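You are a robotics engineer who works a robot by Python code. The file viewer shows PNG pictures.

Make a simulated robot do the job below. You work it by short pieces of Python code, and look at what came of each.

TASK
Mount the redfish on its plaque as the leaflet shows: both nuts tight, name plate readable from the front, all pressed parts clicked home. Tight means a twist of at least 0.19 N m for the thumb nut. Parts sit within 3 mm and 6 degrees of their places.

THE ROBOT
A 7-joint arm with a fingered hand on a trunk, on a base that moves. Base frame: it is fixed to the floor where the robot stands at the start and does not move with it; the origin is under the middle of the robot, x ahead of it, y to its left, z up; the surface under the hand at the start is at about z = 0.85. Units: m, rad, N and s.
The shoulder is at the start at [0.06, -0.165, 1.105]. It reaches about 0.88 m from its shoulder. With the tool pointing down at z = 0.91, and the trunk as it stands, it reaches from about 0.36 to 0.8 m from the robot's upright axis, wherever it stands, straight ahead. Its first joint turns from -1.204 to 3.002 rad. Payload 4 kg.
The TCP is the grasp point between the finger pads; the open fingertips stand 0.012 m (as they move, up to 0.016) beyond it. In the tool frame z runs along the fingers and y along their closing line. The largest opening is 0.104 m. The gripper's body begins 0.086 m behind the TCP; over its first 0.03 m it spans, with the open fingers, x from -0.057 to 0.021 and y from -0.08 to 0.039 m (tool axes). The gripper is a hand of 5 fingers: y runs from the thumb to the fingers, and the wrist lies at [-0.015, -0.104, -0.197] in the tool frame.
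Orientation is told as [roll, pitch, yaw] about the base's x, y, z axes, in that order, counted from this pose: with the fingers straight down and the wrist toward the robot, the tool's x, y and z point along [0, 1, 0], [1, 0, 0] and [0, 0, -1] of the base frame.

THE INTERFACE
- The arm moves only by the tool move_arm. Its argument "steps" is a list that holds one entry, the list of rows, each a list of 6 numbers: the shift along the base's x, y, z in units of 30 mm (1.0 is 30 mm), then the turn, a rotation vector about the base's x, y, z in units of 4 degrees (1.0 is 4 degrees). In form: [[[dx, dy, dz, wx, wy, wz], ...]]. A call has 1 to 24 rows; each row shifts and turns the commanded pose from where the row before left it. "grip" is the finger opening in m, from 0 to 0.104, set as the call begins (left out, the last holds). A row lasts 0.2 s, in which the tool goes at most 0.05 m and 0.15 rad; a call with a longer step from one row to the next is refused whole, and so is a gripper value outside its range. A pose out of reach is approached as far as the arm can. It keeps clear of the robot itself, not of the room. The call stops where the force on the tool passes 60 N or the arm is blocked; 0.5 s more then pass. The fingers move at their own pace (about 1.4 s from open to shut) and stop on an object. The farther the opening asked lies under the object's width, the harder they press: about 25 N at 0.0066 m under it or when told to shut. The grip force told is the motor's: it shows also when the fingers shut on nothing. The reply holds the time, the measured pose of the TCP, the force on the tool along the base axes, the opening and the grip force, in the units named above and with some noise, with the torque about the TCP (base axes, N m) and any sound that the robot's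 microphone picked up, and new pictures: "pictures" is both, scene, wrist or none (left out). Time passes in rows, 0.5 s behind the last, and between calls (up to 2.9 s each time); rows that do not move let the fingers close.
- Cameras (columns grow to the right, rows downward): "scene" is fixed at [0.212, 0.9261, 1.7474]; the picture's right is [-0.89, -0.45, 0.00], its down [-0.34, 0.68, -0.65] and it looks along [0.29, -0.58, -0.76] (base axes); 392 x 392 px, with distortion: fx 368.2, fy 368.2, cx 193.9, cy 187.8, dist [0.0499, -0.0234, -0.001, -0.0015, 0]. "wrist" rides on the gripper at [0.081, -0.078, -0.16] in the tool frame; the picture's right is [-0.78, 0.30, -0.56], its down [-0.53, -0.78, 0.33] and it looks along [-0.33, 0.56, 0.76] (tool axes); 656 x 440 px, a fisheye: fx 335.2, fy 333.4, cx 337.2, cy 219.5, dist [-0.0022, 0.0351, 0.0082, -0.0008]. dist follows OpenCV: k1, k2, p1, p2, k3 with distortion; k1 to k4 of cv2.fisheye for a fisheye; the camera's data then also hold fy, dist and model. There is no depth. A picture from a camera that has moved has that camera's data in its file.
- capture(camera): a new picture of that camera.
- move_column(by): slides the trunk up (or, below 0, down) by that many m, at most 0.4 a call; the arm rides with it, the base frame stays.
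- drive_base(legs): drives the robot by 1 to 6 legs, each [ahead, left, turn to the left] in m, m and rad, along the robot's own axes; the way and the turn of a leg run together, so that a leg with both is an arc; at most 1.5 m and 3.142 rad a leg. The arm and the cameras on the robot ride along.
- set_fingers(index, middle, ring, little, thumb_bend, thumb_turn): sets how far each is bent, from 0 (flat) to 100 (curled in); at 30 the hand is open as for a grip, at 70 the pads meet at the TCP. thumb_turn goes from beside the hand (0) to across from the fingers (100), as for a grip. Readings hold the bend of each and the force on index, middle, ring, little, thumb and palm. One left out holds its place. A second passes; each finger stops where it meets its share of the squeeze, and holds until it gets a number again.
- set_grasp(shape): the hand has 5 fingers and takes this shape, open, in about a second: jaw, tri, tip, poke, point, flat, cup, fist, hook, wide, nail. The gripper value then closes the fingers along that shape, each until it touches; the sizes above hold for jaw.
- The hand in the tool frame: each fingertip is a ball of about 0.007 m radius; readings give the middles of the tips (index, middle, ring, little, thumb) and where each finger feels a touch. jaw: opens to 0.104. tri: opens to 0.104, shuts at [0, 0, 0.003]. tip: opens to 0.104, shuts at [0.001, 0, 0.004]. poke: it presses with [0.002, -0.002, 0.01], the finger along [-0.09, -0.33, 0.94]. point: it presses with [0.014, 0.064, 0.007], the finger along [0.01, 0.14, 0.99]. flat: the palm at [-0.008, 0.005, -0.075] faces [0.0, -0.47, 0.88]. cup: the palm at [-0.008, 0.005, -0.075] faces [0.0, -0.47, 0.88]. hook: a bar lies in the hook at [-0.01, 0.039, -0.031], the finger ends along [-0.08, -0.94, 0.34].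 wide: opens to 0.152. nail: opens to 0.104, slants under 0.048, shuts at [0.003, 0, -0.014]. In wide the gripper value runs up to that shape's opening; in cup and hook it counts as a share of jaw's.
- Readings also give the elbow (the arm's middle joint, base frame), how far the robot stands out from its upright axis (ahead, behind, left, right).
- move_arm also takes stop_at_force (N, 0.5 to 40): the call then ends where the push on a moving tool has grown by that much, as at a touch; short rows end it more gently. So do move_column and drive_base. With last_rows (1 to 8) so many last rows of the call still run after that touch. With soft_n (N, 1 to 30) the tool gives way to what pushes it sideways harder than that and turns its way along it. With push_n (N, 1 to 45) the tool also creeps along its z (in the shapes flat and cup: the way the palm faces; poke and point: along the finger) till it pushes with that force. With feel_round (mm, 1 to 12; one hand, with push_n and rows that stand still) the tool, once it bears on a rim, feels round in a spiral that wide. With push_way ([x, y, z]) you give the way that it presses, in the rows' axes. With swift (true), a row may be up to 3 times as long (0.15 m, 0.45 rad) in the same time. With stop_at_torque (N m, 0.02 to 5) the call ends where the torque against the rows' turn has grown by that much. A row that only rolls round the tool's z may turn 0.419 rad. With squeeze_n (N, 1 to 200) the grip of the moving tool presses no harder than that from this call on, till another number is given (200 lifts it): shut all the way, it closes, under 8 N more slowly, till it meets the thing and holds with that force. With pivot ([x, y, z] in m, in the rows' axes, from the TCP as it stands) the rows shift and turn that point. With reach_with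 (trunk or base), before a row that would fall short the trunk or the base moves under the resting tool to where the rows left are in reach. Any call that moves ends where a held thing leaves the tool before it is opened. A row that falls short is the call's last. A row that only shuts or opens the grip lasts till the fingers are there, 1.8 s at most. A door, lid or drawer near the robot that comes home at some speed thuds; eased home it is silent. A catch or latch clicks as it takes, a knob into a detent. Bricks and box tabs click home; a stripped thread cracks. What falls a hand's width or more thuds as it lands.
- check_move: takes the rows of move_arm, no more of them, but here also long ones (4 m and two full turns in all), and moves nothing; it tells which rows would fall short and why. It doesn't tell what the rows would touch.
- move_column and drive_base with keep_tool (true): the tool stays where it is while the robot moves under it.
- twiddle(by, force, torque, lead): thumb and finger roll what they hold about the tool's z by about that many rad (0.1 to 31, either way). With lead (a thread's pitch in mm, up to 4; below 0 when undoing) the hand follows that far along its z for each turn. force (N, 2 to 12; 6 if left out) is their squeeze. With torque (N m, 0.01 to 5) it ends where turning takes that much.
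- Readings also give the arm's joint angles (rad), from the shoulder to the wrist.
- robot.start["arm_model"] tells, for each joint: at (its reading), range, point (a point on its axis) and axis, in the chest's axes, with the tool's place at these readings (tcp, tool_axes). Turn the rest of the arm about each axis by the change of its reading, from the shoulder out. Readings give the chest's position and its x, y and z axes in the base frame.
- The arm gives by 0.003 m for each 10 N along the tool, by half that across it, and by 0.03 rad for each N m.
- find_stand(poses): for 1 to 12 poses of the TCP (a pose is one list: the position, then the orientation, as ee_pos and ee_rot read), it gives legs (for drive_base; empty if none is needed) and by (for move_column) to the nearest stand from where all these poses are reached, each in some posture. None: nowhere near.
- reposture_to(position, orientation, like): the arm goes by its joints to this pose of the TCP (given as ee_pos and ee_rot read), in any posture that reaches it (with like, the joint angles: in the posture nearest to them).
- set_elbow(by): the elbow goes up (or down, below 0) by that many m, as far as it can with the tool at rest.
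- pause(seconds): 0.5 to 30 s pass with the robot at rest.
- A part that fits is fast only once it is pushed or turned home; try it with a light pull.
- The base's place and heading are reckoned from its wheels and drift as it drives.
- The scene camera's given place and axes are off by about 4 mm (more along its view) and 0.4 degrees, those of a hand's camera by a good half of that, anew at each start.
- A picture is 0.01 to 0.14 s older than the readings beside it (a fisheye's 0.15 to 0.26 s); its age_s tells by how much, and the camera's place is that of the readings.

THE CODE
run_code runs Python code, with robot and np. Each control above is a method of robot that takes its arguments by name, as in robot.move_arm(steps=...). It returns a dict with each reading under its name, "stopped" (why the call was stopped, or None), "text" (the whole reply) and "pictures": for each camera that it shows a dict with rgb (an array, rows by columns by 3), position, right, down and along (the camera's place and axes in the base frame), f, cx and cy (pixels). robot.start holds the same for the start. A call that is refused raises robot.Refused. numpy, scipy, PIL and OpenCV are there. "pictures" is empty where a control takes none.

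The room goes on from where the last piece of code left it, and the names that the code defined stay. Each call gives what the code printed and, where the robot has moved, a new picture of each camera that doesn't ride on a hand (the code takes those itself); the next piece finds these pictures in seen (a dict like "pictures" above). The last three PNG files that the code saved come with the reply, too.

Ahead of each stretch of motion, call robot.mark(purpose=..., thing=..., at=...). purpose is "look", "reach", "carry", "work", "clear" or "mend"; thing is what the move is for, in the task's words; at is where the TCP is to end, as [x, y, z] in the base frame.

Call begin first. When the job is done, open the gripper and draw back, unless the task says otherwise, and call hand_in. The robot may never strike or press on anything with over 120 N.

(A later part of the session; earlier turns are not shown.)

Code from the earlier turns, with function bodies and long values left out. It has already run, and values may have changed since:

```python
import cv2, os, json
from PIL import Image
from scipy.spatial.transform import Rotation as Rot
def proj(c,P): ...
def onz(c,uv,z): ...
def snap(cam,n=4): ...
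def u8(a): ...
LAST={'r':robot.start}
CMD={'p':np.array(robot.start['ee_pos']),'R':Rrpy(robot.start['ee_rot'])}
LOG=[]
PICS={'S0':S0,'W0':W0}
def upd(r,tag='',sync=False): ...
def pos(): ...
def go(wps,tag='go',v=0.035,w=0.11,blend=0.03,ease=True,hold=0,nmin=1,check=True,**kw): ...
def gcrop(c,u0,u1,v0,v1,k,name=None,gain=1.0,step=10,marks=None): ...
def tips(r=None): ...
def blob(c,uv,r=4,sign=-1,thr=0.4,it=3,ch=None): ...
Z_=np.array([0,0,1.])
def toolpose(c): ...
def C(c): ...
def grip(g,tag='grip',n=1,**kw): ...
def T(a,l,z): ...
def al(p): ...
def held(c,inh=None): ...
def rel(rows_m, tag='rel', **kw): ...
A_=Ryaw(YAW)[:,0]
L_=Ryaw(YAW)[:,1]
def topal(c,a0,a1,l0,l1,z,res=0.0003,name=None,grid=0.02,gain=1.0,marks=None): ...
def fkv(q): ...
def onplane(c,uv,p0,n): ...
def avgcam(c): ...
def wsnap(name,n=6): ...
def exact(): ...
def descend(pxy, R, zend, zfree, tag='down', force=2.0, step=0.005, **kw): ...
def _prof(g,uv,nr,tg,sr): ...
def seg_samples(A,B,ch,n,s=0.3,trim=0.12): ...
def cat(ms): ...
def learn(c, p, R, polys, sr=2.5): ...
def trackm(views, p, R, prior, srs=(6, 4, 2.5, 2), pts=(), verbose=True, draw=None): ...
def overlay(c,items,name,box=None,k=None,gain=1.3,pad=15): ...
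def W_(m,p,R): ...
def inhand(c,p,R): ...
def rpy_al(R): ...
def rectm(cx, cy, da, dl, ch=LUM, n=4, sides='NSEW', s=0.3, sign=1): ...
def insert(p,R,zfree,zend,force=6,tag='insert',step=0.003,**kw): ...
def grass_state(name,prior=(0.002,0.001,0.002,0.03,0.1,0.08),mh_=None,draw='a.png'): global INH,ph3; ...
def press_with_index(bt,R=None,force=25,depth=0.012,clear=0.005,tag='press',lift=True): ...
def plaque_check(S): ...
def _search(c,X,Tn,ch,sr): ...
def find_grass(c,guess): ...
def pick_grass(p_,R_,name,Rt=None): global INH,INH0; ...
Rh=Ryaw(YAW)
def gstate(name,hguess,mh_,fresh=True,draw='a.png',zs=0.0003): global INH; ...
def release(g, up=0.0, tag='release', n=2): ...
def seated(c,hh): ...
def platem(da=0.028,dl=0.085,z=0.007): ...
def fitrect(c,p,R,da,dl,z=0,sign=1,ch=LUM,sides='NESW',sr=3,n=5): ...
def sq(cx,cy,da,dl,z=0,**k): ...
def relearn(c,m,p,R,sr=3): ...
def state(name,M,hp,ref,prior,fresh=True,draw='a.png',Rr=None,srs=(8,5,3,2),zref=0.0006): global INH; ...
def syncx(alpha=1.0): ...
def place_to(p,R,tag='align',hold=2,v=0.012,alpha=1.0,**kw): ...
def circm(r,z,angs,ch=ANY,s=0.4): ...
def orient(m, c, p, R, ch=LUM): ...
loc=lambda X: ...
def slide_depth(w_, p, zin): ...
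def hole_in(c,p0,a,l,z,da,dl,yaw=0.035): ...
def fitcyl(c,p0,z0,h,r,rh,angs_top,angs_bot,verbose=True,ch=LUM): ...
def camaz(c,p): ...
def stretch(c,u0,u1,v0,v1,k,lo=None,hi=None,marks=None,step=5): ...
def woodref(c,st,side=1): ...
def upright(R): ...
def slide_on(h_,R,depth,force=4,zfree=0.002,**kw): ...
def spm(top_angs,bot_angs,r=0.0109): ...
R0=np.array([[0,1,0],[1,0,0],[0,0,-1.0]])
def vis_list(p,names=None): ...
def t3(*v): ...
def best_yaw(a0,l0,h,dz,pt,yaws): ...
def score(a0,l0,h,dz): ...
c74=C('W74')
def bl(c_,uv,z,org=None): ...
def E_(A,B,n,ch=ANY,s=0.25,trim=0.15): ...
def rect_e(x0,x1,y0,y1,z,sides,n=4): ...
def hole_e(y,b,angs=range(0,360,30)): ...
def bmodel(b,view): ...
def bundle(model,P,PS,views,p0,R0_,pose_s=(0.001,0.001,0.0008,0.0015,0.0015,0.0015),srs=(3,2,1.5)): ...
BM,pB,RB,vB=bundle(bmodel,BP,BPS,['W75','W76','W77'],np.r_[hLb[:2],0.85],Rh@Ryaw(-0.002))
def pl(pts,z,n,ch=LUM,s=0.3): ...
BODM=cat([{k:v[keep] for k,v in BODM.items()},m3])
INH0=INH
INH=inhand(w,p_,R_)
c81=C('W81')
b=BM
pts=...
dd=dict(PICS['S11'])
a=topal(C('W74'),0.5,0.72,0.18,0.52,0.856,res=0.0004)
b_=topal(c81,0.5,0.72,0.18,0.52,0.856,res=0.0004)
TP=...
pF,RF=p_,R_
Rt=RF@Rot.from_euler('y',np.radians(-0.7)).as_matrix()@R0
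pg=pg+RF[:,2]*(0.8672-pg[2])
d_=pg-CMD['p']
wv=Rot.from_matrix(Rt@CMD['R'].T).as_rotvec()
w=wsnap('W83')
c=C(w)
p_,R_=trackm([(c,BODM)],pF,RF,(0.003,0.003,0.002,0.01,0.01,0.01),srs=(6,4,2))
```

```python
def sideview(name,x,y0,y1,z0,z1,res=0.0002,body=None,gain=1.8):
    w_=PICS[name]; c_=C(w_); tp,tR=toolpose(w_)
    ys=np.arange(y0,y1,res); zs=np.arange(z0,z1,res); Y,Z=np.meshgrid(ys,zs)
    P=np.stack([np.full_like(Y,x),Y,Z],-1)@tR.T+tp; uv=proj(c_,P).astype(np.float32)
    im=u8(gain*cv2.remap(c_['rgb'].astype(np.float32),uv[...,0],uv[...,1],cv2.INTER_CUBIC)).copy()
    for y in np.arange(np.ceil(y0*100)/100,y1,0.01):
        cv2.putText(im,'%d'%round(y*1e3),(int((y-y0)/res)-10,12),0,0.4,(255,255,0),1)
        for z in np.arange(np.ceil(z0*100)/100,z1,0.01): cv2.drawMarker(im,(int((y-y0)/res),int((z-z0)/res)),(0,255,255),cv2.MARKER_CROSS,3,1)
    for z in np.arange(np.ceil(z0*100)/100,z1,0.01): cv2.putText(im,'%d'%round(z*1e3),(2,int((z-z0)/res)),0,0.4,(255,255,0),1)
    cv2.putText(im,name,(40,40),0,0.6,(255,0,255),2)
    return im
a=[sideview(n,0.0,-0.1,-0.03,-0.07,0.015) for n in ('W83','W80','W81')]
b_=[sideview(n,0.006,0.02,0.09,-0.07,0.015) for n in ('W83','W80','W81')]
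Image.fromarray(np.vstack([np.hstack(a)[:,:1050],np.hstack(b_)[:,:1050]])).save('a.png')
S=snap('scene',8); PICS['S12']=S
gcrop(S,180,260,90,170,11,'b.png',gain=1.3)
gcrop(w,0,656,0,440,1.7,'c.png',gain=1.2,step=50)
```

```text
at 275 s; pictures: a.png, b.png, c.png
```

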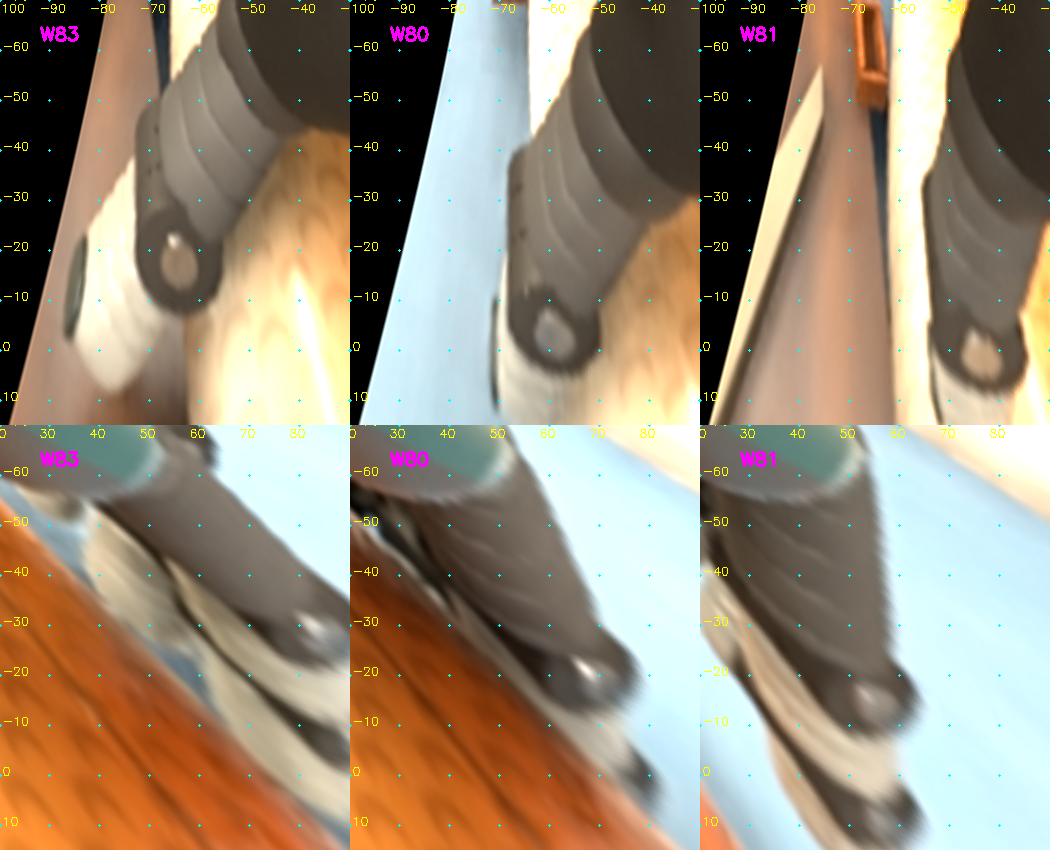

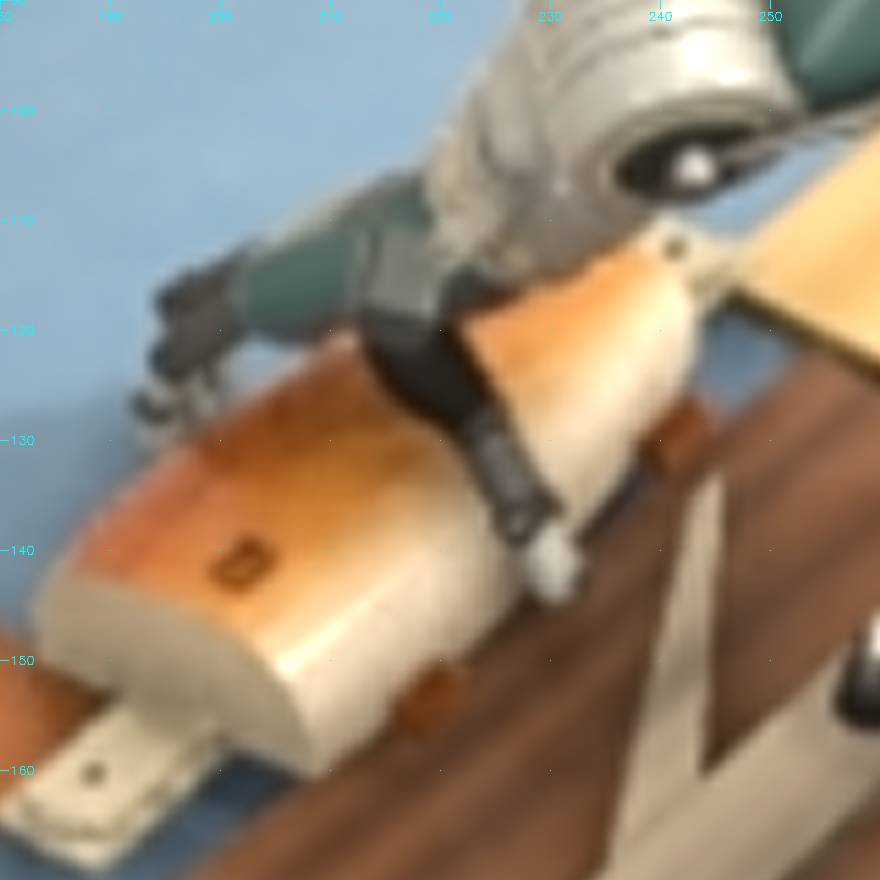

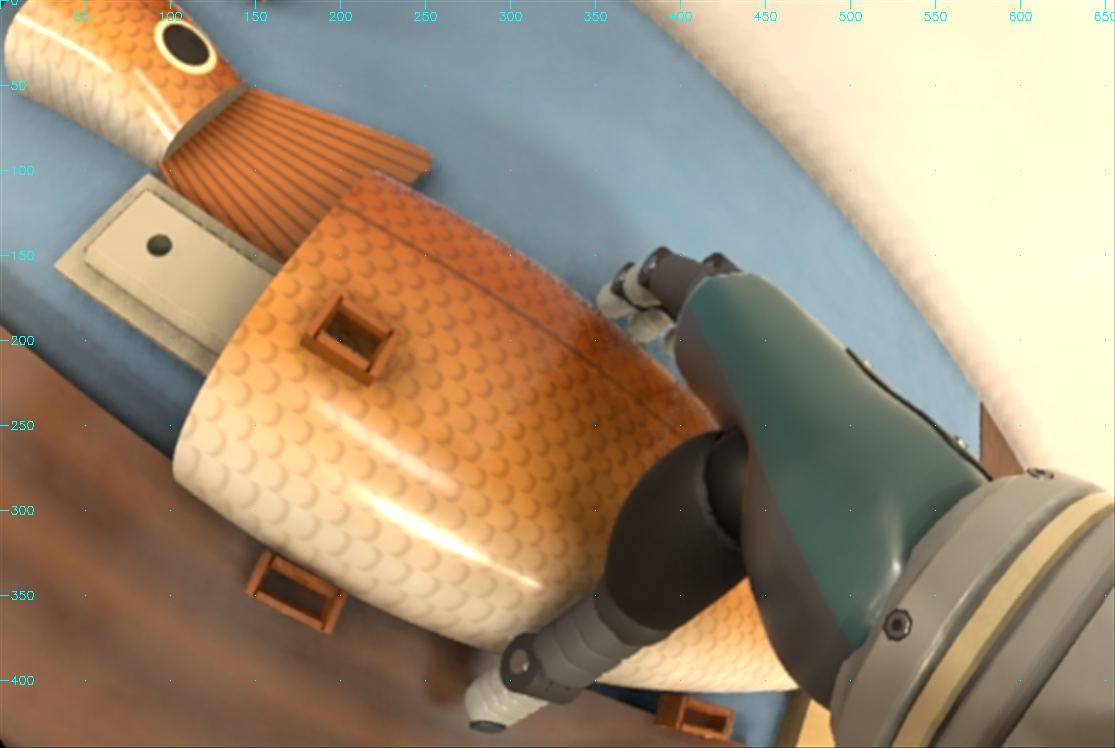

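```python
def touch_in_body(name,tp_,p,R):
    ip,iR=inhand(PICS[name],p,R); return ((np.array(tp_)-ip)@iR)
c80=C('W80'); p80,R80=trackm([(c80,BODM)],*held(PICS['W80'],INH0),(0.005,0.005,0.005,0.08,0.08,0.05),srs=(4,2))
print(touch_in_body('W80',[[0.0063,0.0536,-0.0153],[-0.0114,0.0555,0.0027],[-0.0266,0.0535,0.0007],[0.0012,-0.0594,-0.0012]],p80,R80).round(4))
print(touch_in_body('W83',[[-0.0023,-0.0546,-0.0255],[0,0,0],[0,0.1,0]],p_,R_).round(4))
p83,R83=p_,R_
# cross-section from the left end face's outline in W74/W71 (plane y=-0.04 of the body)
hL74=onz(c74,blob(PICS['W74'],(236,75),4),0.86)
ims=[]
for nm in ('W71','W73','W74'):
    c_=C(nm); xs=np.arange(-0.07,0.075,0.00015); zs=np.arange(0.06,-0.005,-0.00015); X,Z=np.meshgrid(xs,zs)
    P=np.r_[hL74[:2],0.85]+X[...,None]*A_-0.0435*L_+Z[...,None]*Z_; uv=proj(c_,P).astype(np.float32)
    im=u8(1.2*cv2.remap(c_['rgb'].astype(np.float32),uv[...,0],uv[...,1],cv2.INTER_CUBIC)).copy()
    for n_,col in ((2,(255,0,255)),(2.5,(0,255,255))):
        for t in np.linspace(0,np.pi,40):
            x=0.0005+0.0545*np.sign(np.cos(t))*abs(np.cos(t))**(2/n_); z=0.047*np.sin(t)**(2/n_); cv2.circle(im,(int((x+0.07)/0.00015),int((0.06-z)/0.00015)),2,col,-1)
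    ims.append(im)
Image.fromarray(np.vstack([ims[0],ims[2]])).save('a.png')
```

```text
fit [-0.  0.  0.] [-0.  0.  0.] sd [0.1 0.1 0.1] [0.1 0.1 0. ] n 80/84 med 0.10 p90 0.32
[[ 0.0587 -0.1475  0.0258]
 [ 0.0606 -0.165   0.0077]
 [ 0.0588 -0.1802  0.0095]
 [-0.0544 -0.1535  0.0122]]
[[-0.0473 -0.1498  0.0307]
 [ 0.0076 -0.1477  0.0059]
 [ 0.1076 -0.1482  0.0072]]
at 275 s; pictures: a.png
```

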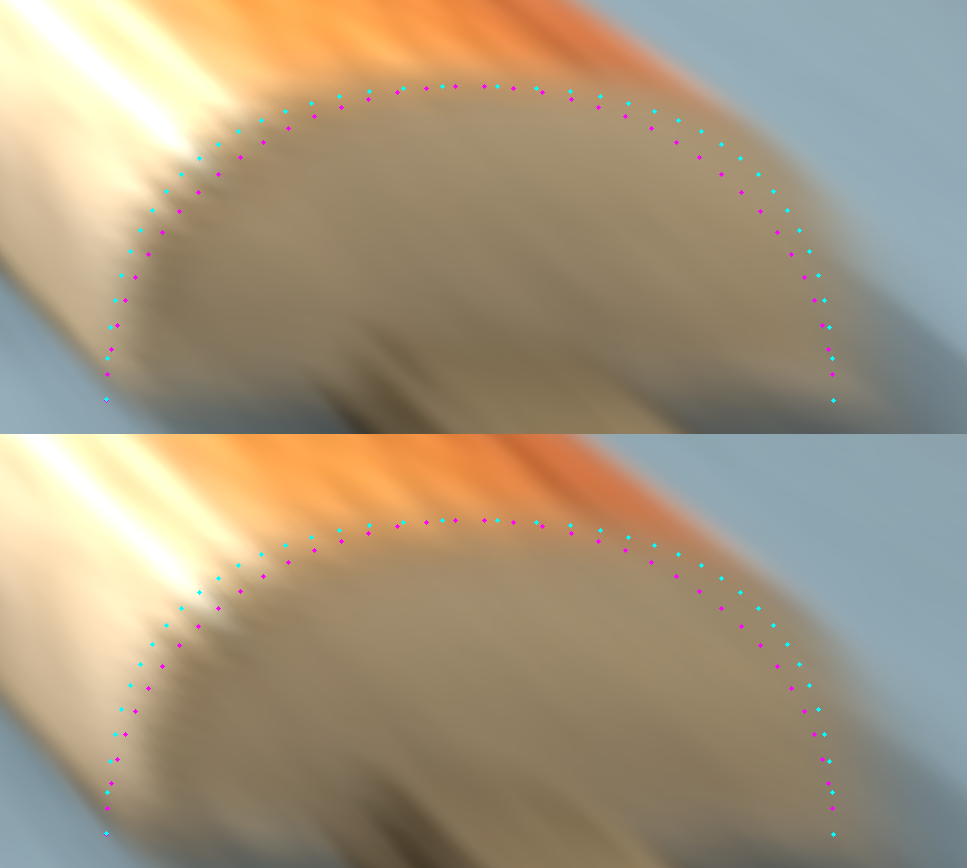

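```python
from scipy.optimize import brentq
t=np.linspace(0,np.pi,721); DX=0.0035+0.0585*np.sign(np.cos(t))*np.abs(np.cos(t))**(2/2.6); DZ=0.051*np.sin(t)**(2/2.6)
def dist(q):
    d=np.hypot(DX-q[0],DZ-q[1]); k=d.argmin(); ins=(abs(q[0]-0.0035)/0.0585)**2.6+(max(q[1],0)/0.051)**2.6<1 and q[1]>0
    return (-d[k] if ins else d[k]),np.array([DX[k],DZ[k]])
TH=np.array([(-82,-14.2,-66.5,-34),(-77.2,-9.1,-65.4,-31.2),(-65.3,-1.5,-61.8,-26.5),(-45,4.8,-48.2,-20.9)])*1e-3
def tb(y,z,x0,h0,ph): return np.array([x0+y*np.cos(ph)-z*np.sin(ph),h0-y*np.sin(ph)-z*np.cos(ph)])
def thumb(y): return [np.interp(y,TH[:,0],TH[:,k]) for k in range(4)]
def index(y,rate):
    z=np.interp(y,[0.0489,0.059,0.0621,0.0766],[0.0064,0.0025,-0.0002,-0.009]); sl=np.radians(19+rate*(y-0.0621)*1e3); return y,z,y-0.0165*np.sin(sl),z-0.0165*np.cos(sl)
rT=dist(tb(-0.0654,-0.0312,0.0076,0.0059,np.radians(-0.75)))[0]; print('IP radius from touch',rT)
def solve(x0,h0,ph,rate=1.0):
    ph=np.radians(ph); o={}
    def gaps(f,y,r2): q=f(y); return [(dist(tb(q[0],q[1],x0,h0,ph))[0]-0.0058,q[0],q[1]),(dist(tb(q[2],q[3],x0,h0,ph))[0]-r2,q[2],q[3])]
    for nm,f,lo,hi,r2 in (('T',thumb,-0.082,-0.05,rT),('I',lambda y:index(y,rate),0.077,0.048,0.0058)):
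        g=lambda y:min(a[0] for a in gaps(f,y,r2))
        if g(lo)<0: return None
        y=brentq(g,lo,hi); G=gaps(f,y,r2); k=int(G[1][0]<G[0][0]); cen=tb(G[k][1],G[k][2],x0,h0,ph); cp=dist(cen)[1]; n=cen-cp
        o[nm]=dict(y=y,k=k,cp=cp,slope=np.degrees(np.arctan2(n[1],abs(n[0]))),gap=G[1][0]-G[0][0],tiph=tb(G[0][1],G[0][2],x0,h0,ph)[1])
    line=np.degrees(np.arctan2(o['T']['cp'][1]-o['I']['cp'][1],o['I']['cp'][0]-o['T']['cp'][0]))
    o['needT']=o['T']['slope']-line+5; o['needI']=o['I']['slope']+line+5; return o
def pr(x0,h0,ph,rate=1.0):
    o=solve(x0,h0,ph,rate)
    if o: print('x0 %.1f h0 %.1f ph %.0f'%(x0*1e3,h0*1e3,ph),'| T y %.1f k%d h %.1f gap %.1f need %.0f'%(o['T']['y']*1e3,o['T']['k'],o['T']['cp'][1]*1e3,o['T']['gap']*1e3,o['needT']),'| I y %.1f k%d h %.1f tiph %.1f gap %.1f need %.0f'%(o['I']['y']*1e3,o['I']['k'],o['I']['cp'][1]*1e3,o['I']['tiph']*1e3,o['I']['gap']*1e3,o['needI']))
print('first grasp'); pr(0.0051,0.0104,0.0)
for ph in (-3,0,3,6,9):
    for x0 in (0.002,0.005,0.008,0.011,0.014):
        # depth such that the index tip is 3.5 mm over the bottom
        try: h0=brentq(lambda h:(solve(x0,h,ph) or {'I':{'tiph':-1}})['I']['tiph']-0.0035,-0.004,0.03); pr(x0,h0,ph)
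        except Exception as e: print(x0,ph,'-')
```

```text
IP radius from touch 0.011248822404033595
first grasp
x0 5.1 h0 10.4 ph 0 | T y -67.3 k1 h 31.5 gap -2.0 need 35 | I y 64.5 k1 h 25.1 tiph 12.0 gap -2.3 need 31
0.002 -3 -
0.005 -3 -
x0 8.0 h0 2.1 ph -3 | T y -82.0 k1 h 27.6 gap -14.3 need 28 | I y 64.3 k1 h 20.5 tiph 7.1 gap -4.5 need 25
x0 11.0 h0 7.4 ph -3 | T y -82.0 k1 h 31.6 gap -11.9 need 33 | I y 59.3 k1 h 21.9 tiph 8.2 gap -2.7 need 29
x0 14.0 h0 11.4 ph -3 | T y -82.0 k1 h 34.8 gap -9.7 need 38 | I y 54.0 k1 h 23.8 tiph 9.8 gap -0.6 need 32
x0 2.0 h0 -3.0 ph 0 | T y -74.4 k1 h 23.4 gap -11.6 need 21 | I y 72.5 k1 h 16.7 tiph 3.5 gap -6.8 need 20
x0 5.0 h0 -0.5 ph 0 | T y -78.6 k1 h 26.9 gap -13.1 need 24 | I y 68.3 k1 h 17.1 tiph 3.5 gap -5.6 need 23
x0 8.0 h0 2.1 ph 0 | T y -81.7 k1 h 30.1 gap -13.7 need 29 | I y 64.1 k1 h 17.6 tiph 3.5 gap -4.4 need 25
x0 11.0 h0 6.2 ph 0 | T y -82.0 k1 h 33.4 gap -11.9 need 35 | I y 59.6 k1 h 18.7 tiph 4.3 gap -2.9 need 27
x0 14.0 h0 9.8 ph 0 | T y -82.0 k1 h 36.3 gap -9.8 need 38 | I y 54.8 k1 h 20.2 tiph 5.7 gap -1.1 need 30
x0 2.0 h0 1.6 ph 3 | T y -70.5 k1 h 28.3 gap -7.6 need 26 | I y 71.1 k1 h 17.3 tiph 3.5 gap -5.5 need 22
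x0 5.0 h0 3.8 ph 3 | T y -73.8 k1 h 31.0 gap -8.3 need 31 | I y 67.0 k1 h 17.6 tiph 3.5 gap -4.3 need 25
x0 8.0 h0 6.1 ph 3 | T y -76.4 k1 h 33.6 gap -8.4 need 34 | I y 63.0 k1 h 18.0 tiph 3.5 gap -3.1 need 26
x0 11.0 h0 9.1 ph 3 | T y -77.2 k1 h 36.2 gap -6.9 need 37 | I y 58.9 k1 h 18.3 tiph 3.5 gap -1.9 need 28
x0 14.0 h0 10.5 ph 3 | T y -79.3 k1 h 38.1 gap -7.0 need 41 | I y 54.8 k1 h 18.5 tiph 3.5 gap -0.7 need 29
x0 2.0 h0 5.9 ph 6 | T y -65.2 k1 h 32.3 gap -2.6 need 32 | I y 69.9 k1 h 17.6 tiph 3.5 gap -4.3 need 26
x0 5.0 h0 7.8 ph 6 | T y -67.8 k1 h 34.7 gap -2.7 need 35 | I y 66.0 k1 h 18.0 tiph 3.5 gap -3.1 need 26
x0 8.0 h0 9.8 ph 6 | T y -69.8 k1 h 36.7 gap -2.3 need 39 | I y 62.1 k1 h 18.3 tiph 3.5 gap -2.0 need 28
x0 11.0 h0 12.4 ph 6 | T y -70.3 k1 h 38.9 gap -0.7 need 42 | I y 58.2 k1 h 18.5 tiph 3.5 gap -0.8 need 29
x0 14.0 h0 13.4 ph 6 | T y -72.5 k1 h 40.5 gap -0.8 need 37 | I y 54.5 k0 h 3.5 tiph 3.5 gap 0.2 need 25
0.002 9 -
x0 5.0 h0 11.6 ph 9 | T y -64.2 k0 h 21.1 gap 1.3 need 20 | I y 65.3 k1 h 18.3 tiph 3.5 gap -2.0 need 19
x0 8.0 h0 13.4 ph 9 | T y -66.3 k0 h 24.0 gap 1.9 need 22 | I y 61.5 k1 h 18.5 tiph 3.5 gap -0.9 need 21
x0 11.0 h0 15.4 ph 9 | T y -68.1 k0 h 26.9 gap 2.5 need 18 | I y 57.9 k0 h 3.5 tiph 3.5 gap 0.1 need 17
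x0 14.0 h0 16.1 ph 9 | T y -70.2 k0 h 28.9 gap 2.4 need 20 | I y 55.1 k0 h 3.5 tiph 3.5 gap 0.9 need 18
at 275 s; pictures: none, as the robot has not moved
```

```python
for a_ in [(0.008,0.014,10),(0.006,0.014,10),(0.010,0.014,10),(0.008,0.016,10),(0.008,0.016,12)]: pr(*a_)
pF,RF=p83,R83
Rt=RF@Rot.from_euler('y',np.radians(10)).as_matrix()@R0
pg=pF+RF@np.array([0.008,-0.1495,0.0145])
TP=np.array([[0.006,0.0605,0.001],[-0.011,0.0595,0.0035],[-0.027,0.057,0.001],[0,-0.066,-0.002]])
print(al(pg)); print(al(TP@Rt.T+pg)); print(((TP@Rt.T+pg-pF)@RF).round(4))
syncx(1.0)
go([(pg,Rt)],tag='tilt',v=0.01,w=0.05,hold=2)
w=wsnap('W84'); c=C(w)
p_,R_=trackm([(c,BODM)],pF,RF,(0.003,0.003,0.002,0.01,0.01,0.01),srs=(6,4,2)); print(al(p_),rpy_al(R_))
print(touch_in_body('W84',np.r_[[[0,0,0]],TP],p_,R_).round(4))
overlay(c,[W_(BODM,p_,R_)],'a.png',box=(0,656,0,440))
```

```text
x0 8.0 h0 14.0 ph 10 | T y -65.9 k0 h 25.1 gap 2.6 need 23 | I y 61.5 k1 h 18.0 tiph 3.0 gap -0.7 need 22
x0 6.0 h0 14.0 ph 10 | T y -64.2 k0 h 24.2 gap 2.7 need 24 | I y 63.7 k1 h 18.9 tiph 4.1 gap -1.1 need 21
x0 10.0 h0 14.0 ph 10 | T y -67.6 k0 h 26.3 gap 2.1 need 24 | I y 59.5 k1 h 16.9 tiph 1.6 gap -0.4 need 21
x0 8.0 h0 16.0 ph 10 | T y -65.2 k0 h 26.5 gap 3.8 need 25 | I y 61.0 k1 h 19.6 tiph 4.7 gap -0.2 need 23
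x0 8.0 h0 16.0 ph 12 | T y -64.7 k0 h 28.1 gap 4.2 need 26 | I y 61.4 k1 h 18.0 tiph 2.8 gap -0.2 need 22
[0.5739 0.158  0.8777]
[[0.6311 0.1668 0.8591]
 [0.6302 0.1498 0.8569]
 [0.6293 0.1337 0.8599]
 [0.5115 0.1549 0.8989]]
[[ 0.0674 -0.1435  0.003 ]
 [ 0.066  -0.1605  0.0007]
 [ 0.064  -0.1765  0.0036]
 [-0.0567 -0.1495  0.0279]]
tilt t=276.5 pos [0.5945, 0.0093, 0.8786] rot [0.003, 0.303, -0.207] F [-0.1, -0.2, -0.6] M [-0.03, -0.01, 0.01] w 0.1392 gf 0.1 ff [0.0, 0.0, 0.0, 0.1, 0.0, 0.0] 
   | mean force: [-0.21, -0.35, 0.31] | joints allow a turn about the tool's z of: [1.92, -0.175]
   err [-0.7 -1.3  0.9] [-0.06  0.35 -0.29]
  fit [-0.9 -0.5  0.8] [ 0.   0.6 -0.3] sd [0.1 0.1 0.2] [0.1 0.1 0. ] n 72/84 med 0.21 p90 0.46
[0.5563 0.3063 0.866 ] [0.3 7.6 2.5]
[[ 0.0086 -0.1505  0.0147]
 [ 0.068  -0.1444  0.0035]
 [ 0.0666 -0.1614  0.0012]
 [ 0.0646 -0.1774  0.0041]
 [-0.0561 -0.1506  0.0279]]
at 277 s; pictures: scene, a.png
```

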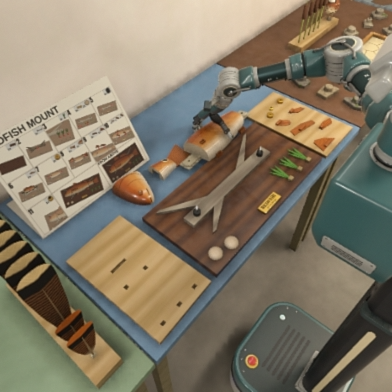

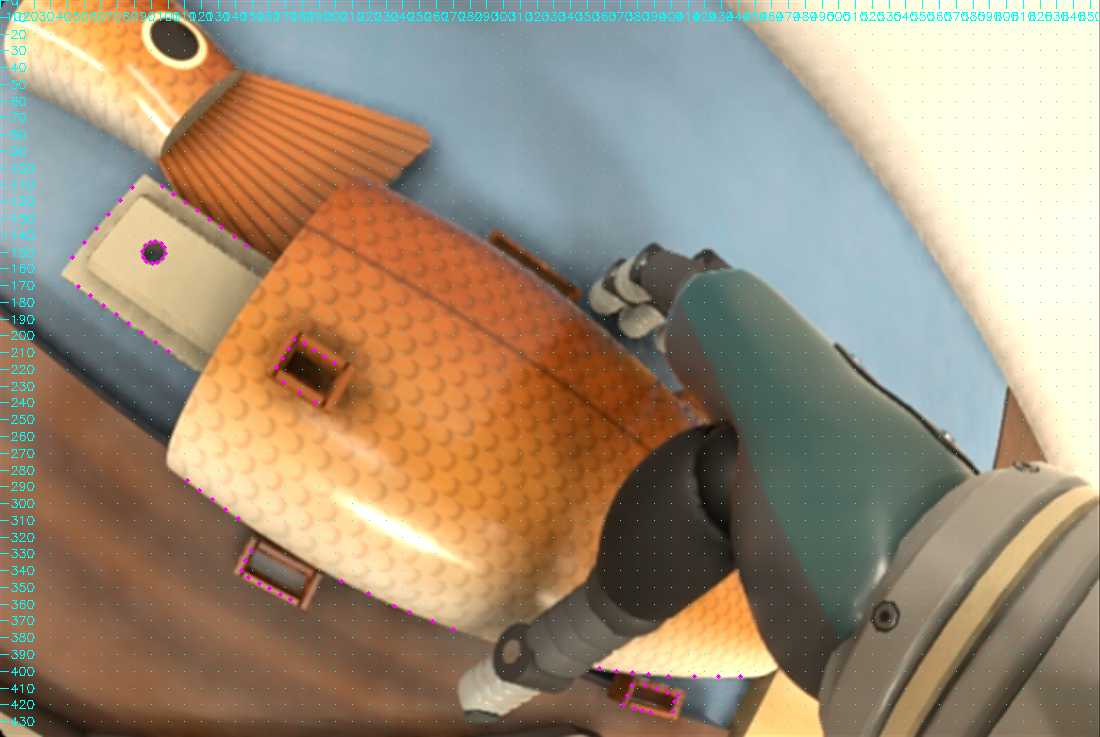

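```python
d_=RF@np.array([-0.0015,0.0005,-0.0018])
rel([np.r_[d_,0,0,0]]+[(0,0,0)]*4,tag='close',grip=0.094,squeeze_n=20)
if LAST['r']['stopped']: grip(0.094,squeeze_n=20,n=3)
r=LAST['r']; print(r['fingertips'])
w=wsnap('W85'); c=C(w)
p_,R_=trackm([(c,BODM)],p_,R_,(0.004,0.004,0.003,0.03,0.05,0.03),srs=(8,6,4,2)); print(al(p_),rpy_al(R_))
tt=[t if t is not None and len(t)==3 else [0,0,0] for t in r['touch']]
print(touch_in_body('W85',tt,p_,R_).round(4)); print(touch_in_body('W85',r['fingertips'],p_,R_).round(4))
overlay(c,[W_(BODM,p_,R_)],'a.png',box=(0,656,0,440))
```

```text
close t=278.0 pos [0.5937, 0.0109, 0.8802] rot [0.004, 0.302, -0.205] F [-1.8, -0.2, 7.8] M [0.07, 0.05, 0.12] w 0.1105 gf 19.7 ff [12.6, 6.5, 2.8, 0.0, 25.3, 0.1] 
   | mean force: [0.66, -0.41, 4.36] | touch: [[0.0068, 0.0499, -0.0138], [-0.0115, 0.0534, 0.0028], [-0.0261, 0.052, 0.0008], -, [-0.0004, -0.0605, -0.0013]] | joints allow a turn about the tool's z of: [2.094, -0.175]
[[0.0062, 0.0604, 0.0015], [-0.0118, 0.0585, 0.0028], [-0.0271, 0.0567, 0.0007], [-0.0429, 0.0522, -0.0172], [-0.0001, -0.0639, -0.0021]]
  fit [-2.6  0.8 -0.5] [0.  0.2 0.2] sd [0.1 0.1 0.2] [0.1 0.1 0. ] n 72/84 med 0.18 p90 0.44
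[0.5536 0.3071 0.8658] [0.3 7.8 2.6]
[[ 0.0605 -0.143   0.0216]
 [ 0.0612 -0.1613  0.0047]
 [ 0.0601 -0.1759  0.0069]
 [ 0.009  -0.1497  0.0163]
 [-0.0505 -0.1501  0.0276]]
[[ 0.0683 -0.1436  0.0048]
 [ 0.0662 -0.1616  0.0038]
 [ 0.0648 -0.1769  0.0062]
 [ 0.0633 -0.1927  0.0246]
 [-0.0537 -0.1498  0.0289]]
at 278 s; pictures: scene, a.png
```

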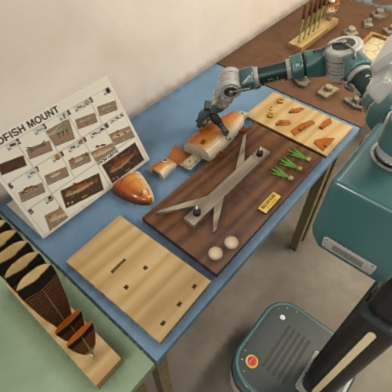

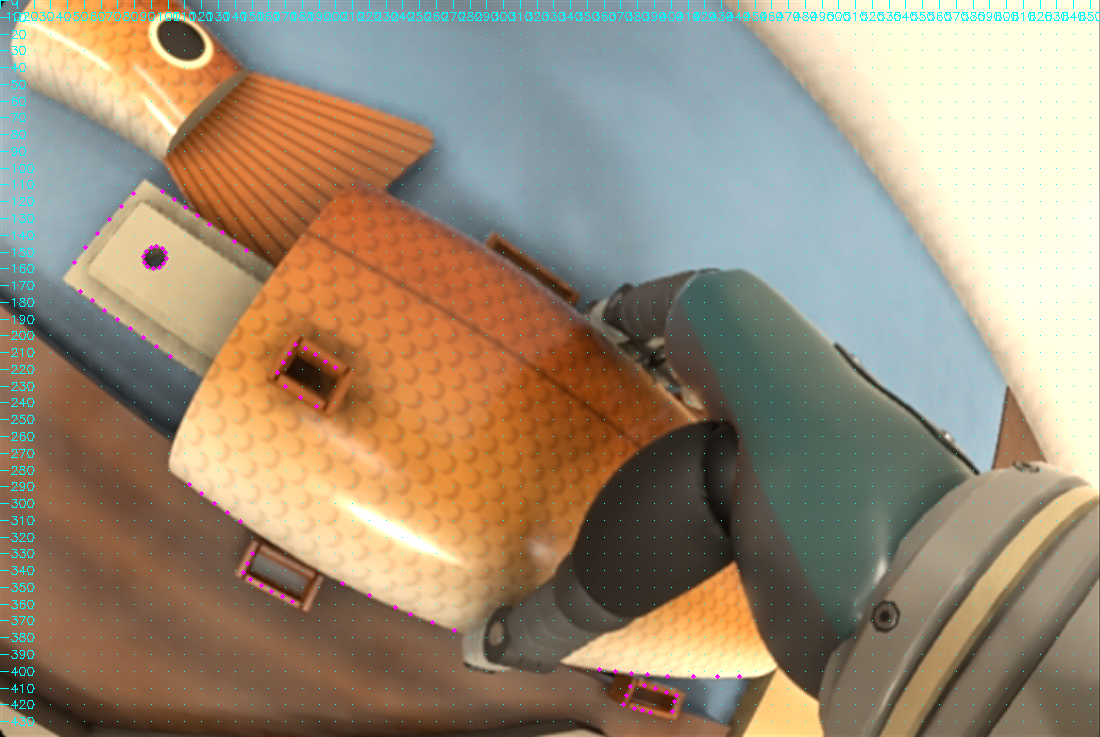

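```python
def bstate(name,prior=(0.004,0.004,0.004,0.05,0.05,0.04),srs=(8,5,3,2),draw=None):
    global INH
    w_=wsnap(name); c_=C(w_); p,R=trackm([(c_,BODM)],*held(w_,INH),prior,srs=srs); INH=inhand(w_,p,R)
    r=LAST['r']; tt=[t if t is not None and len(t)==3 else [np.nan]*3 for t in r.get('touch',[[]]*5)]
    tc=touch_in_body(name,[[0,0,0]]+tt,p,R)
    print(name,'t',r['t'],al(p),rpy_al(R),'tcp in body',(tc[0]*1e3).round(1),'rel rot',np.degrees(Rot.from_matrix(INH[1].T@R0.T).as_euler('xyz')).round(2),'touch h',(tc[1:,2]*1e3).round(1))
    if draw: overlay(c_,[W_(BODM,p,R)],draw,box=(0,656,0,440))
    return p,R
INH=inhand(w,p_,R_); p_,R_=bstate('W85')
rel([(0,0,0.003)]*4+[(0,0,0)]*2,tag='test lift')
p_,R_=bstate('W86')
if not LAST['r']['stopped']:
    upd(robot.pause(seconds=1.5),'pause'); p_,R_=bstate('W87',draw='a.png')
```

```text
fit [-0. -0.  0.] [-0. -0.  0.] sd [0.1 0.1 0.2] [0.1 0.1 0. ] n 72/84 med 0.18 p90 0.43
W85 t 278.0 [0.5536 0.3071 0.8658] [0.3 7.8 2.6] tcp in body [   9.  -149.7   16.2] rel rot [ 0.04  9.53 -0.05] touch h [21.6  4.6  6.8  nan 27.5]
test lift t=279.5 pos [0.5943, 0.0095, 0.8864] rot [0.003, 0.302, -0.208] F [-0.7, 0.8, -4.5] M [-0.02, -0.03, -0.01] w 0.1075 gf 20.2 ff [16.5, 7.5, 3.4, 0.1, 26.7, 0.0] 
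   | mean force: [-0.27, -0.04, -3.68] | touch: [[0.007, 0.0512, -0.0133], [-0.0108, 0.0552, 0.0047], [-0.0271, 0.0518, 0.0002], -, [0.0006, -0.0586, 0.0007]] | joints allow a turn about the tool's z of: [2.094, -0.175]
  fit [ 0.8  0.4 -2.8] [-0.4  0.1 -0.6] sd [0.1 0.1 0.2] [0.1 0.1 0. ] n 73/84 med 0.19 p90 0.56
W86 t 279.5 [0.5551 0.3064 0.869 ] [-0.3  7.9  1.9] tcp in body [   9.7 -150.2   18.1] rel rot [0.41 9.42 0.61] touch h [22.9  4.3  9.2  nan 27. ]
pause t=281.0 pos [0.5954, 0.0104, 0.8883] rot [0.003, 0.303, -0.208] F [0.7, -0.3, 1.1] M [0.05, -0.02, 0.04] w 0.1082 gf 4.7 ff [4.8, 0.9, 0.0, 0.1, 3.7, 0.1] 
   | mean force: [1.06, -0.47, 0.02] | touch: [[0.0084, 0.0463, -0.0092], [-0.0096, 0.0513, 0.0068], -, -, [-0.0014, -0.058, 0.002]]
  fit [-4.3  1.4 -9. ] [1.4 8.5 1.1] sd [0.1 0.1 0.3] [0.1 0.2 0. ] n 64/84 med 0.26 p90 0.91
W87 t 281.0 [0.5496 0.3084 0.863 ] [ 1.3 16.6  3.1] tcp in body [   6.8 -151.    32.2] rel rot [-0.97  0.88 -0.59] touch h [40.6 24.8  nan  nan 31.1]
at 281 s; pictures: scene, a.png
```

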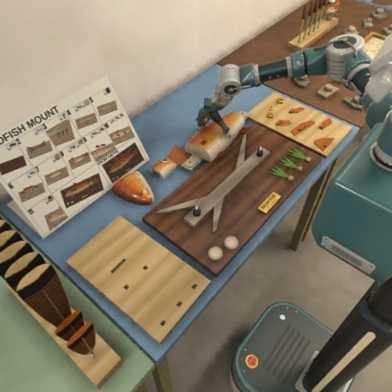

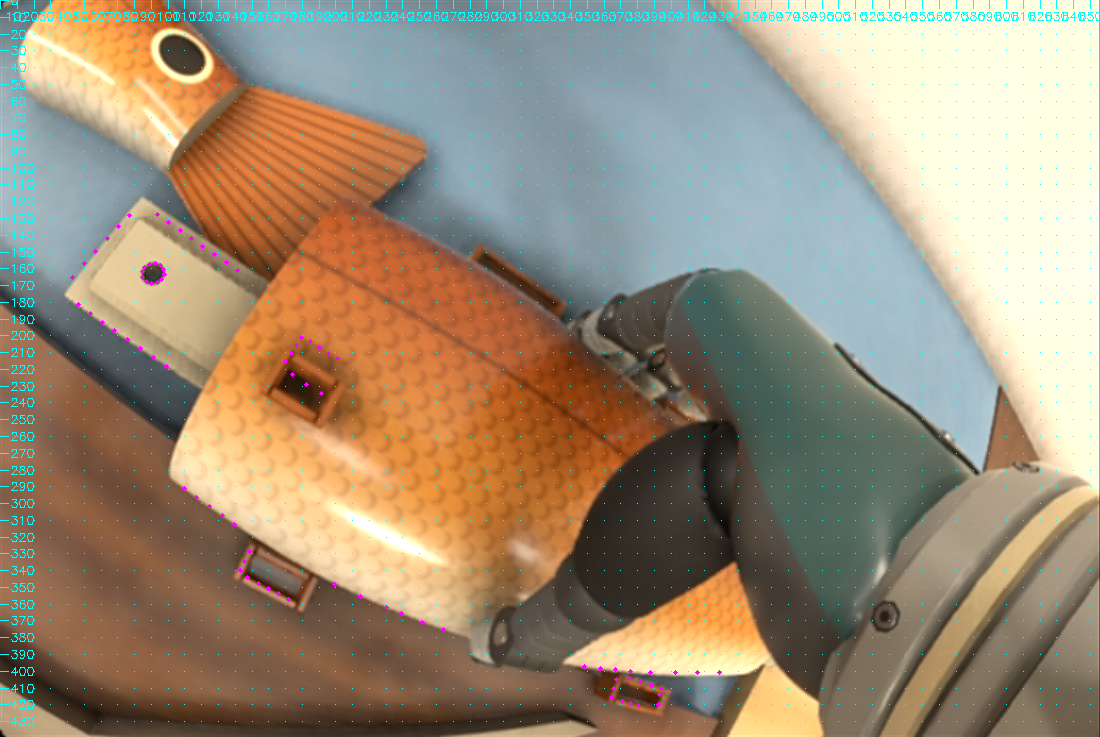

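```python
w=PICS['W87']; c=C(w)
p_,R_=trackm([(c,BODM)],T(0.553,0.307,0.8655),Rh@Rot.from_euler('xyz',np.radians([0.3,7.6,2.6])).as_matrix(),(0.004,0.004,0.001,0.01,0.015,0.03),srs=(8,6,4,2)); print(al(p_),rpy_al(R_)); INH=inhand(w,p_,R_)
r=LAST['r']; print(r['text'])
tt=[t if t is not None and len(t)==3 else [np.nan]*3 for t in r['touch']]
print(touch_in_body('W87',tt,p_,R_).round(4)); print(touch_in_body('W87',r['fingertips'],p_,R_).round(4))
overlay(c,[W_(BODM,p_,R_)],'a.png',box=(0,656,0,440))
for tag,r in LOG[-14:]:
    print(tag,r['t'],r['gripper_width'],r['finger_force'],r['finger forces'],r['bend'],np.round(np.array(r['fingertips'])[[0,1,2,4],1:]*1e3,1).tolist())
```

```text
fit [-2.1  0.2 -0.1] [-0.1  0.5  0.2] sd [0.1 0.1 0.2] [0.1 0.1 0. ] n 72/84 med 0.20 p90 0.59
[0.5509 0.3071 0.8657] [0.2 8.1 2.8]
t: 281.0
ee_pos: [0.5954, 0.0104, 0.8883]
ee_rot: [0.003, 0.303, -0.208]
ft_force: [0.7, -0.3, 1.1]
mean force: [1.06, -0.47, 0.02]
moment: [0.05, -0.02, 0.04]
gripper_width: 0.1082
finger_force: 4.7
shape: wide
bend: [30.0, 32.0, 33.0, 36.0, 17.0, 98.0]
finger forces: [4.8, 0.9, 0.0, 0.1, 3.7, 0.1]
fingertips: [[0.0059, 0.0576, 0.003], [-0.011, 0.056, 0.0041], [-0.0269, 0.0547, 0.0018], [-0.0435, 0.0509, -0.0164], [-0.003, -0.0625, -0.0009]]
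touch: [[0.0084, 0.0463, -0.0092], [-0.0096, 0.0513, 0.0068], -, -, [-0.0014, -0.058, 0.002]]
joint angles: [1.524, 0.827, -1.84, 1.445, -1.789, 0.986, -2.461]
elbow: [0.2597, -0.0839, 1.2051]
trunk travel left (down, up): [-0.717, 0.193]
robot x, y, heading: [0.0593, 0.3798, -0.243]
stands out: [0.692, 0.24, 0.24, 0.479]
chest position: [0.0615, 0.3732, 1.2226]
chest axes: [[0.9701, -0.2427, -0.0032], [0.2427, 0.9701, 0.0028], [0.0024, -0.0035, 1.0]]
[[ 0.058  -0.1422  0.0267]
 [ 0.0602 -0.1602  0.0101]
 [    nan     nan     nan]
 [    nan     nan     nan]
 [-0.0468 -0.1513  0.0327]]
[[ 0.0672 -0.1447  0.0128]
 [ 0.0653 -0.1616  0.012 ]
 [ 0.0643 -0.1775  0.0145]
 [ 0.0634 -0.1941  0.033 ]
 [-0.0507 -0.1528  0.0363]]
hover 260.4 0.1426 0.1 [0.1, 0.0, 0.1, 0.0, 0.1, 0.0] [19.0, 19.0, 17.0, 4.0, 0.0, 100.0] [[77.1, -10.1], [77.8, -8.4], [79.5, -12.5], [-78.8, -10.8]]
down1 261.7 0.1369 0.1 [0.0, 0.0, 0.0, 0.1, 0.0, 0.0] [20.0, 21.0, 18.0, 9.0, 0.0, 100.0] [[75.8, -8.2], [75.7, -6.9], [75.2, -11.0], [-74.8, -6.5]]
down 263.8 0.1371 0.0 [0.1, 0.0, 0.0, 0.0, 0.0, 0.0] [20.0, 21.0, 18.0, 9.0, 0.0, 100.0] [[75.8, -8.2], [75.7, -6.9], [75.2, -11.0], [-75.5, -8.0]]
sink 264.4 0.1371 0.0 [0.0, 0.1, 0.0, 0.0, 0.1, 0.0] [20.0, 21.0, 18.0, 9.0, 0.0, 100.0] [[75.8, -8.2], [75.7, -6.9], [75.2, -11.0], [-75.5, -8.0]]
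grip 265.9 0.1155 9.6 [6.7, 2.5, 1.7, 0.0, 9.3, 0.1] [29.0, 29.0, 31.0, 33.0, 13.0, 97.0] [[62.1, -0.2], [62.2, 2.4], [58.5, 0.1], [-64.9, -2.4]]
grip 267.1 0.1123 19.3 [13.6, 3.8, 2.9, 0.0, 20.5, 0.0] [30.0, 29.0, 31.0, 33.0, 38.0, 97.0] [[61.0, 0.5], [61.5, 1.9], [58.5, 0.1], [-63.9, -1.1]]
lift 268.5 0.111 25.3 [16.8, 5.1, 4.1, 0.0, 27.0, 0.0] [30.0, 30.0, 31.0, 33.0, 38.0, 97.0] [[61.0, 0.5], [60.0, 3.4], [58.0, 0.3], [-63.5, -1.0]]
carry 270.7 0.0948 21.9 [0.0, 0.0, 0.1, 0.0, 0.0, 0.1] [36.0, 34.0, 32.0, 31.0, 34.0, 98.0] [[48.9, 6.4], [53.0, 4.6], [58.0, 0.3], [-45.0, 4.8]]
over 272.9 0.1392 0.0 [0.0, 0.0, 0.0, 0.0, 0.0, 0.1] [20.0, 20.0, 18.0, 9.0, 0.0, 100.0] [[76.6, -9.4], [76.6, -7.0], [76.7, -11.4], [-77.2, -9.1]]
down 275.0 0.1392 0.1 [0.0, 0.1, 0.0, 0.1, 0.7, 0.0] [20.0, 20.0, 18.0, 9.0, 0.0, 100.0] [[76.6, -9.4], [76.6, -7.0], [76.7, -11.4], [-77.8, -9.2]]
tilt 276.5 0.1392 0.1 [0.0, 0.0, 0.0, 0.1, 0.0, 0.0] [20.0, 20.0, 18.0, 9.0, 0.0, 100.0] [[76.6, -9.4], [76.6, -7.0], [76.7, -11.4], [-76.9, -8.6]]
close 278.0 0.1105 19.7 [12.6, 6.5, 2.8, 0.0, 25.3, 0.1] [30.0, 30.0, 32.0, 36.0, 38.0, 97.0] [[60.4, 1.5], [58.5, 2.8], [56.7, 0.7], [-63.9, -2.1]]
test lift 279.5 0.1075 20.2 [16.5, 7.5, 3.4, 0.1, 26.7, 0.0] [29.0, 30.0, 33.0, 36.0, 37.0, 96.0] [[61.4, 1.7], [58.5, 2.8], [56.7, 0.7], [-63.4, 0.7]]
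pause 281.0 0.1082 4.7 [4.8, 0.9, 0.0, 0.1, 3.7, 0.1] [30.0, 32.0, 33.0, 36.0, 17.0, 98.0] [[57.6, 3.0], [56.0, 4.1], [54.7, 1.8], [-62.5, -0.9]]
at 281 s; pictures: a.png
```

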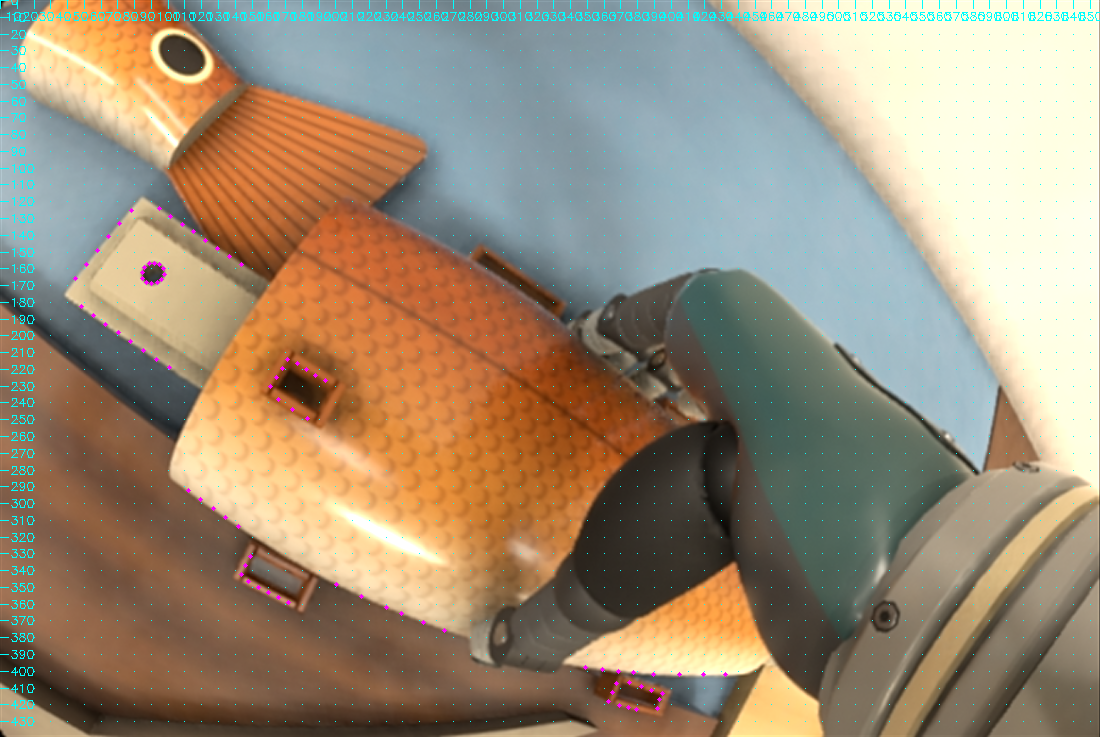

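```python
robot.mark(purpose="mend",thing="body",at=[float(x) for x in pos()+[0,0,0.002]])
r=rel([(0,0,0.001)]*2+[(0,0,0)]*5,tag='drag')
print(r['fingertips'],r['bend'])
p_,R_=bstate('W88',prior=(0.003,0.003,0.003,0.01,0.01,0.02))
```

```text
drag t=282.5 pos [0.5936, 0.0095, 0.8921] rot [0.006, 0.305, -0.204] F [-0.3, -0.9, 2.2] M [0.05, 0.14, 0.11] w 0.104 gf 5.3 ff [2.0, 2.0, 0.1, 0.0, 6.0, 0.1] 
   | mean force: [0.15, -0.59, 1.73] | touch: [[0.0061, 0.0516, 0.0052], [-0.0111, 0.0499, 0.0056], -, -, [0.0003, -0.0569, 0.003]] | joints allow a turn about the tool's z of: [2.094, -0.175]
[[0.0054, 0.0561, 0.0033], [-0.0116, 0.0556, 0.004], [-0.0269, 0.0591, 0.0011], [-0.0427, 0.0484, -0.0149], [-0.0006, -0.0619, -0.0003]] [32.0, 33.0, 30.0, 39.0, 38.0, 98.0]
  fit [-2.9  0.6 -2.7] [-0.   0.3  0.4] sd [0.1 0.1 0.2] [0.1 0.1 0. ] n 72/84 med 0.21 p90 0.51
W88 t 282.5 [0.5467 0.3065 0.8676] [0.5 8.6 3.5] tcp in body [  12.5 -151.    27.8] rel rot [ 0.07  9.1  -0.75] touch h [14.6 14.4  nan  nan 33.9]
at 283 s; pictures: scene
```

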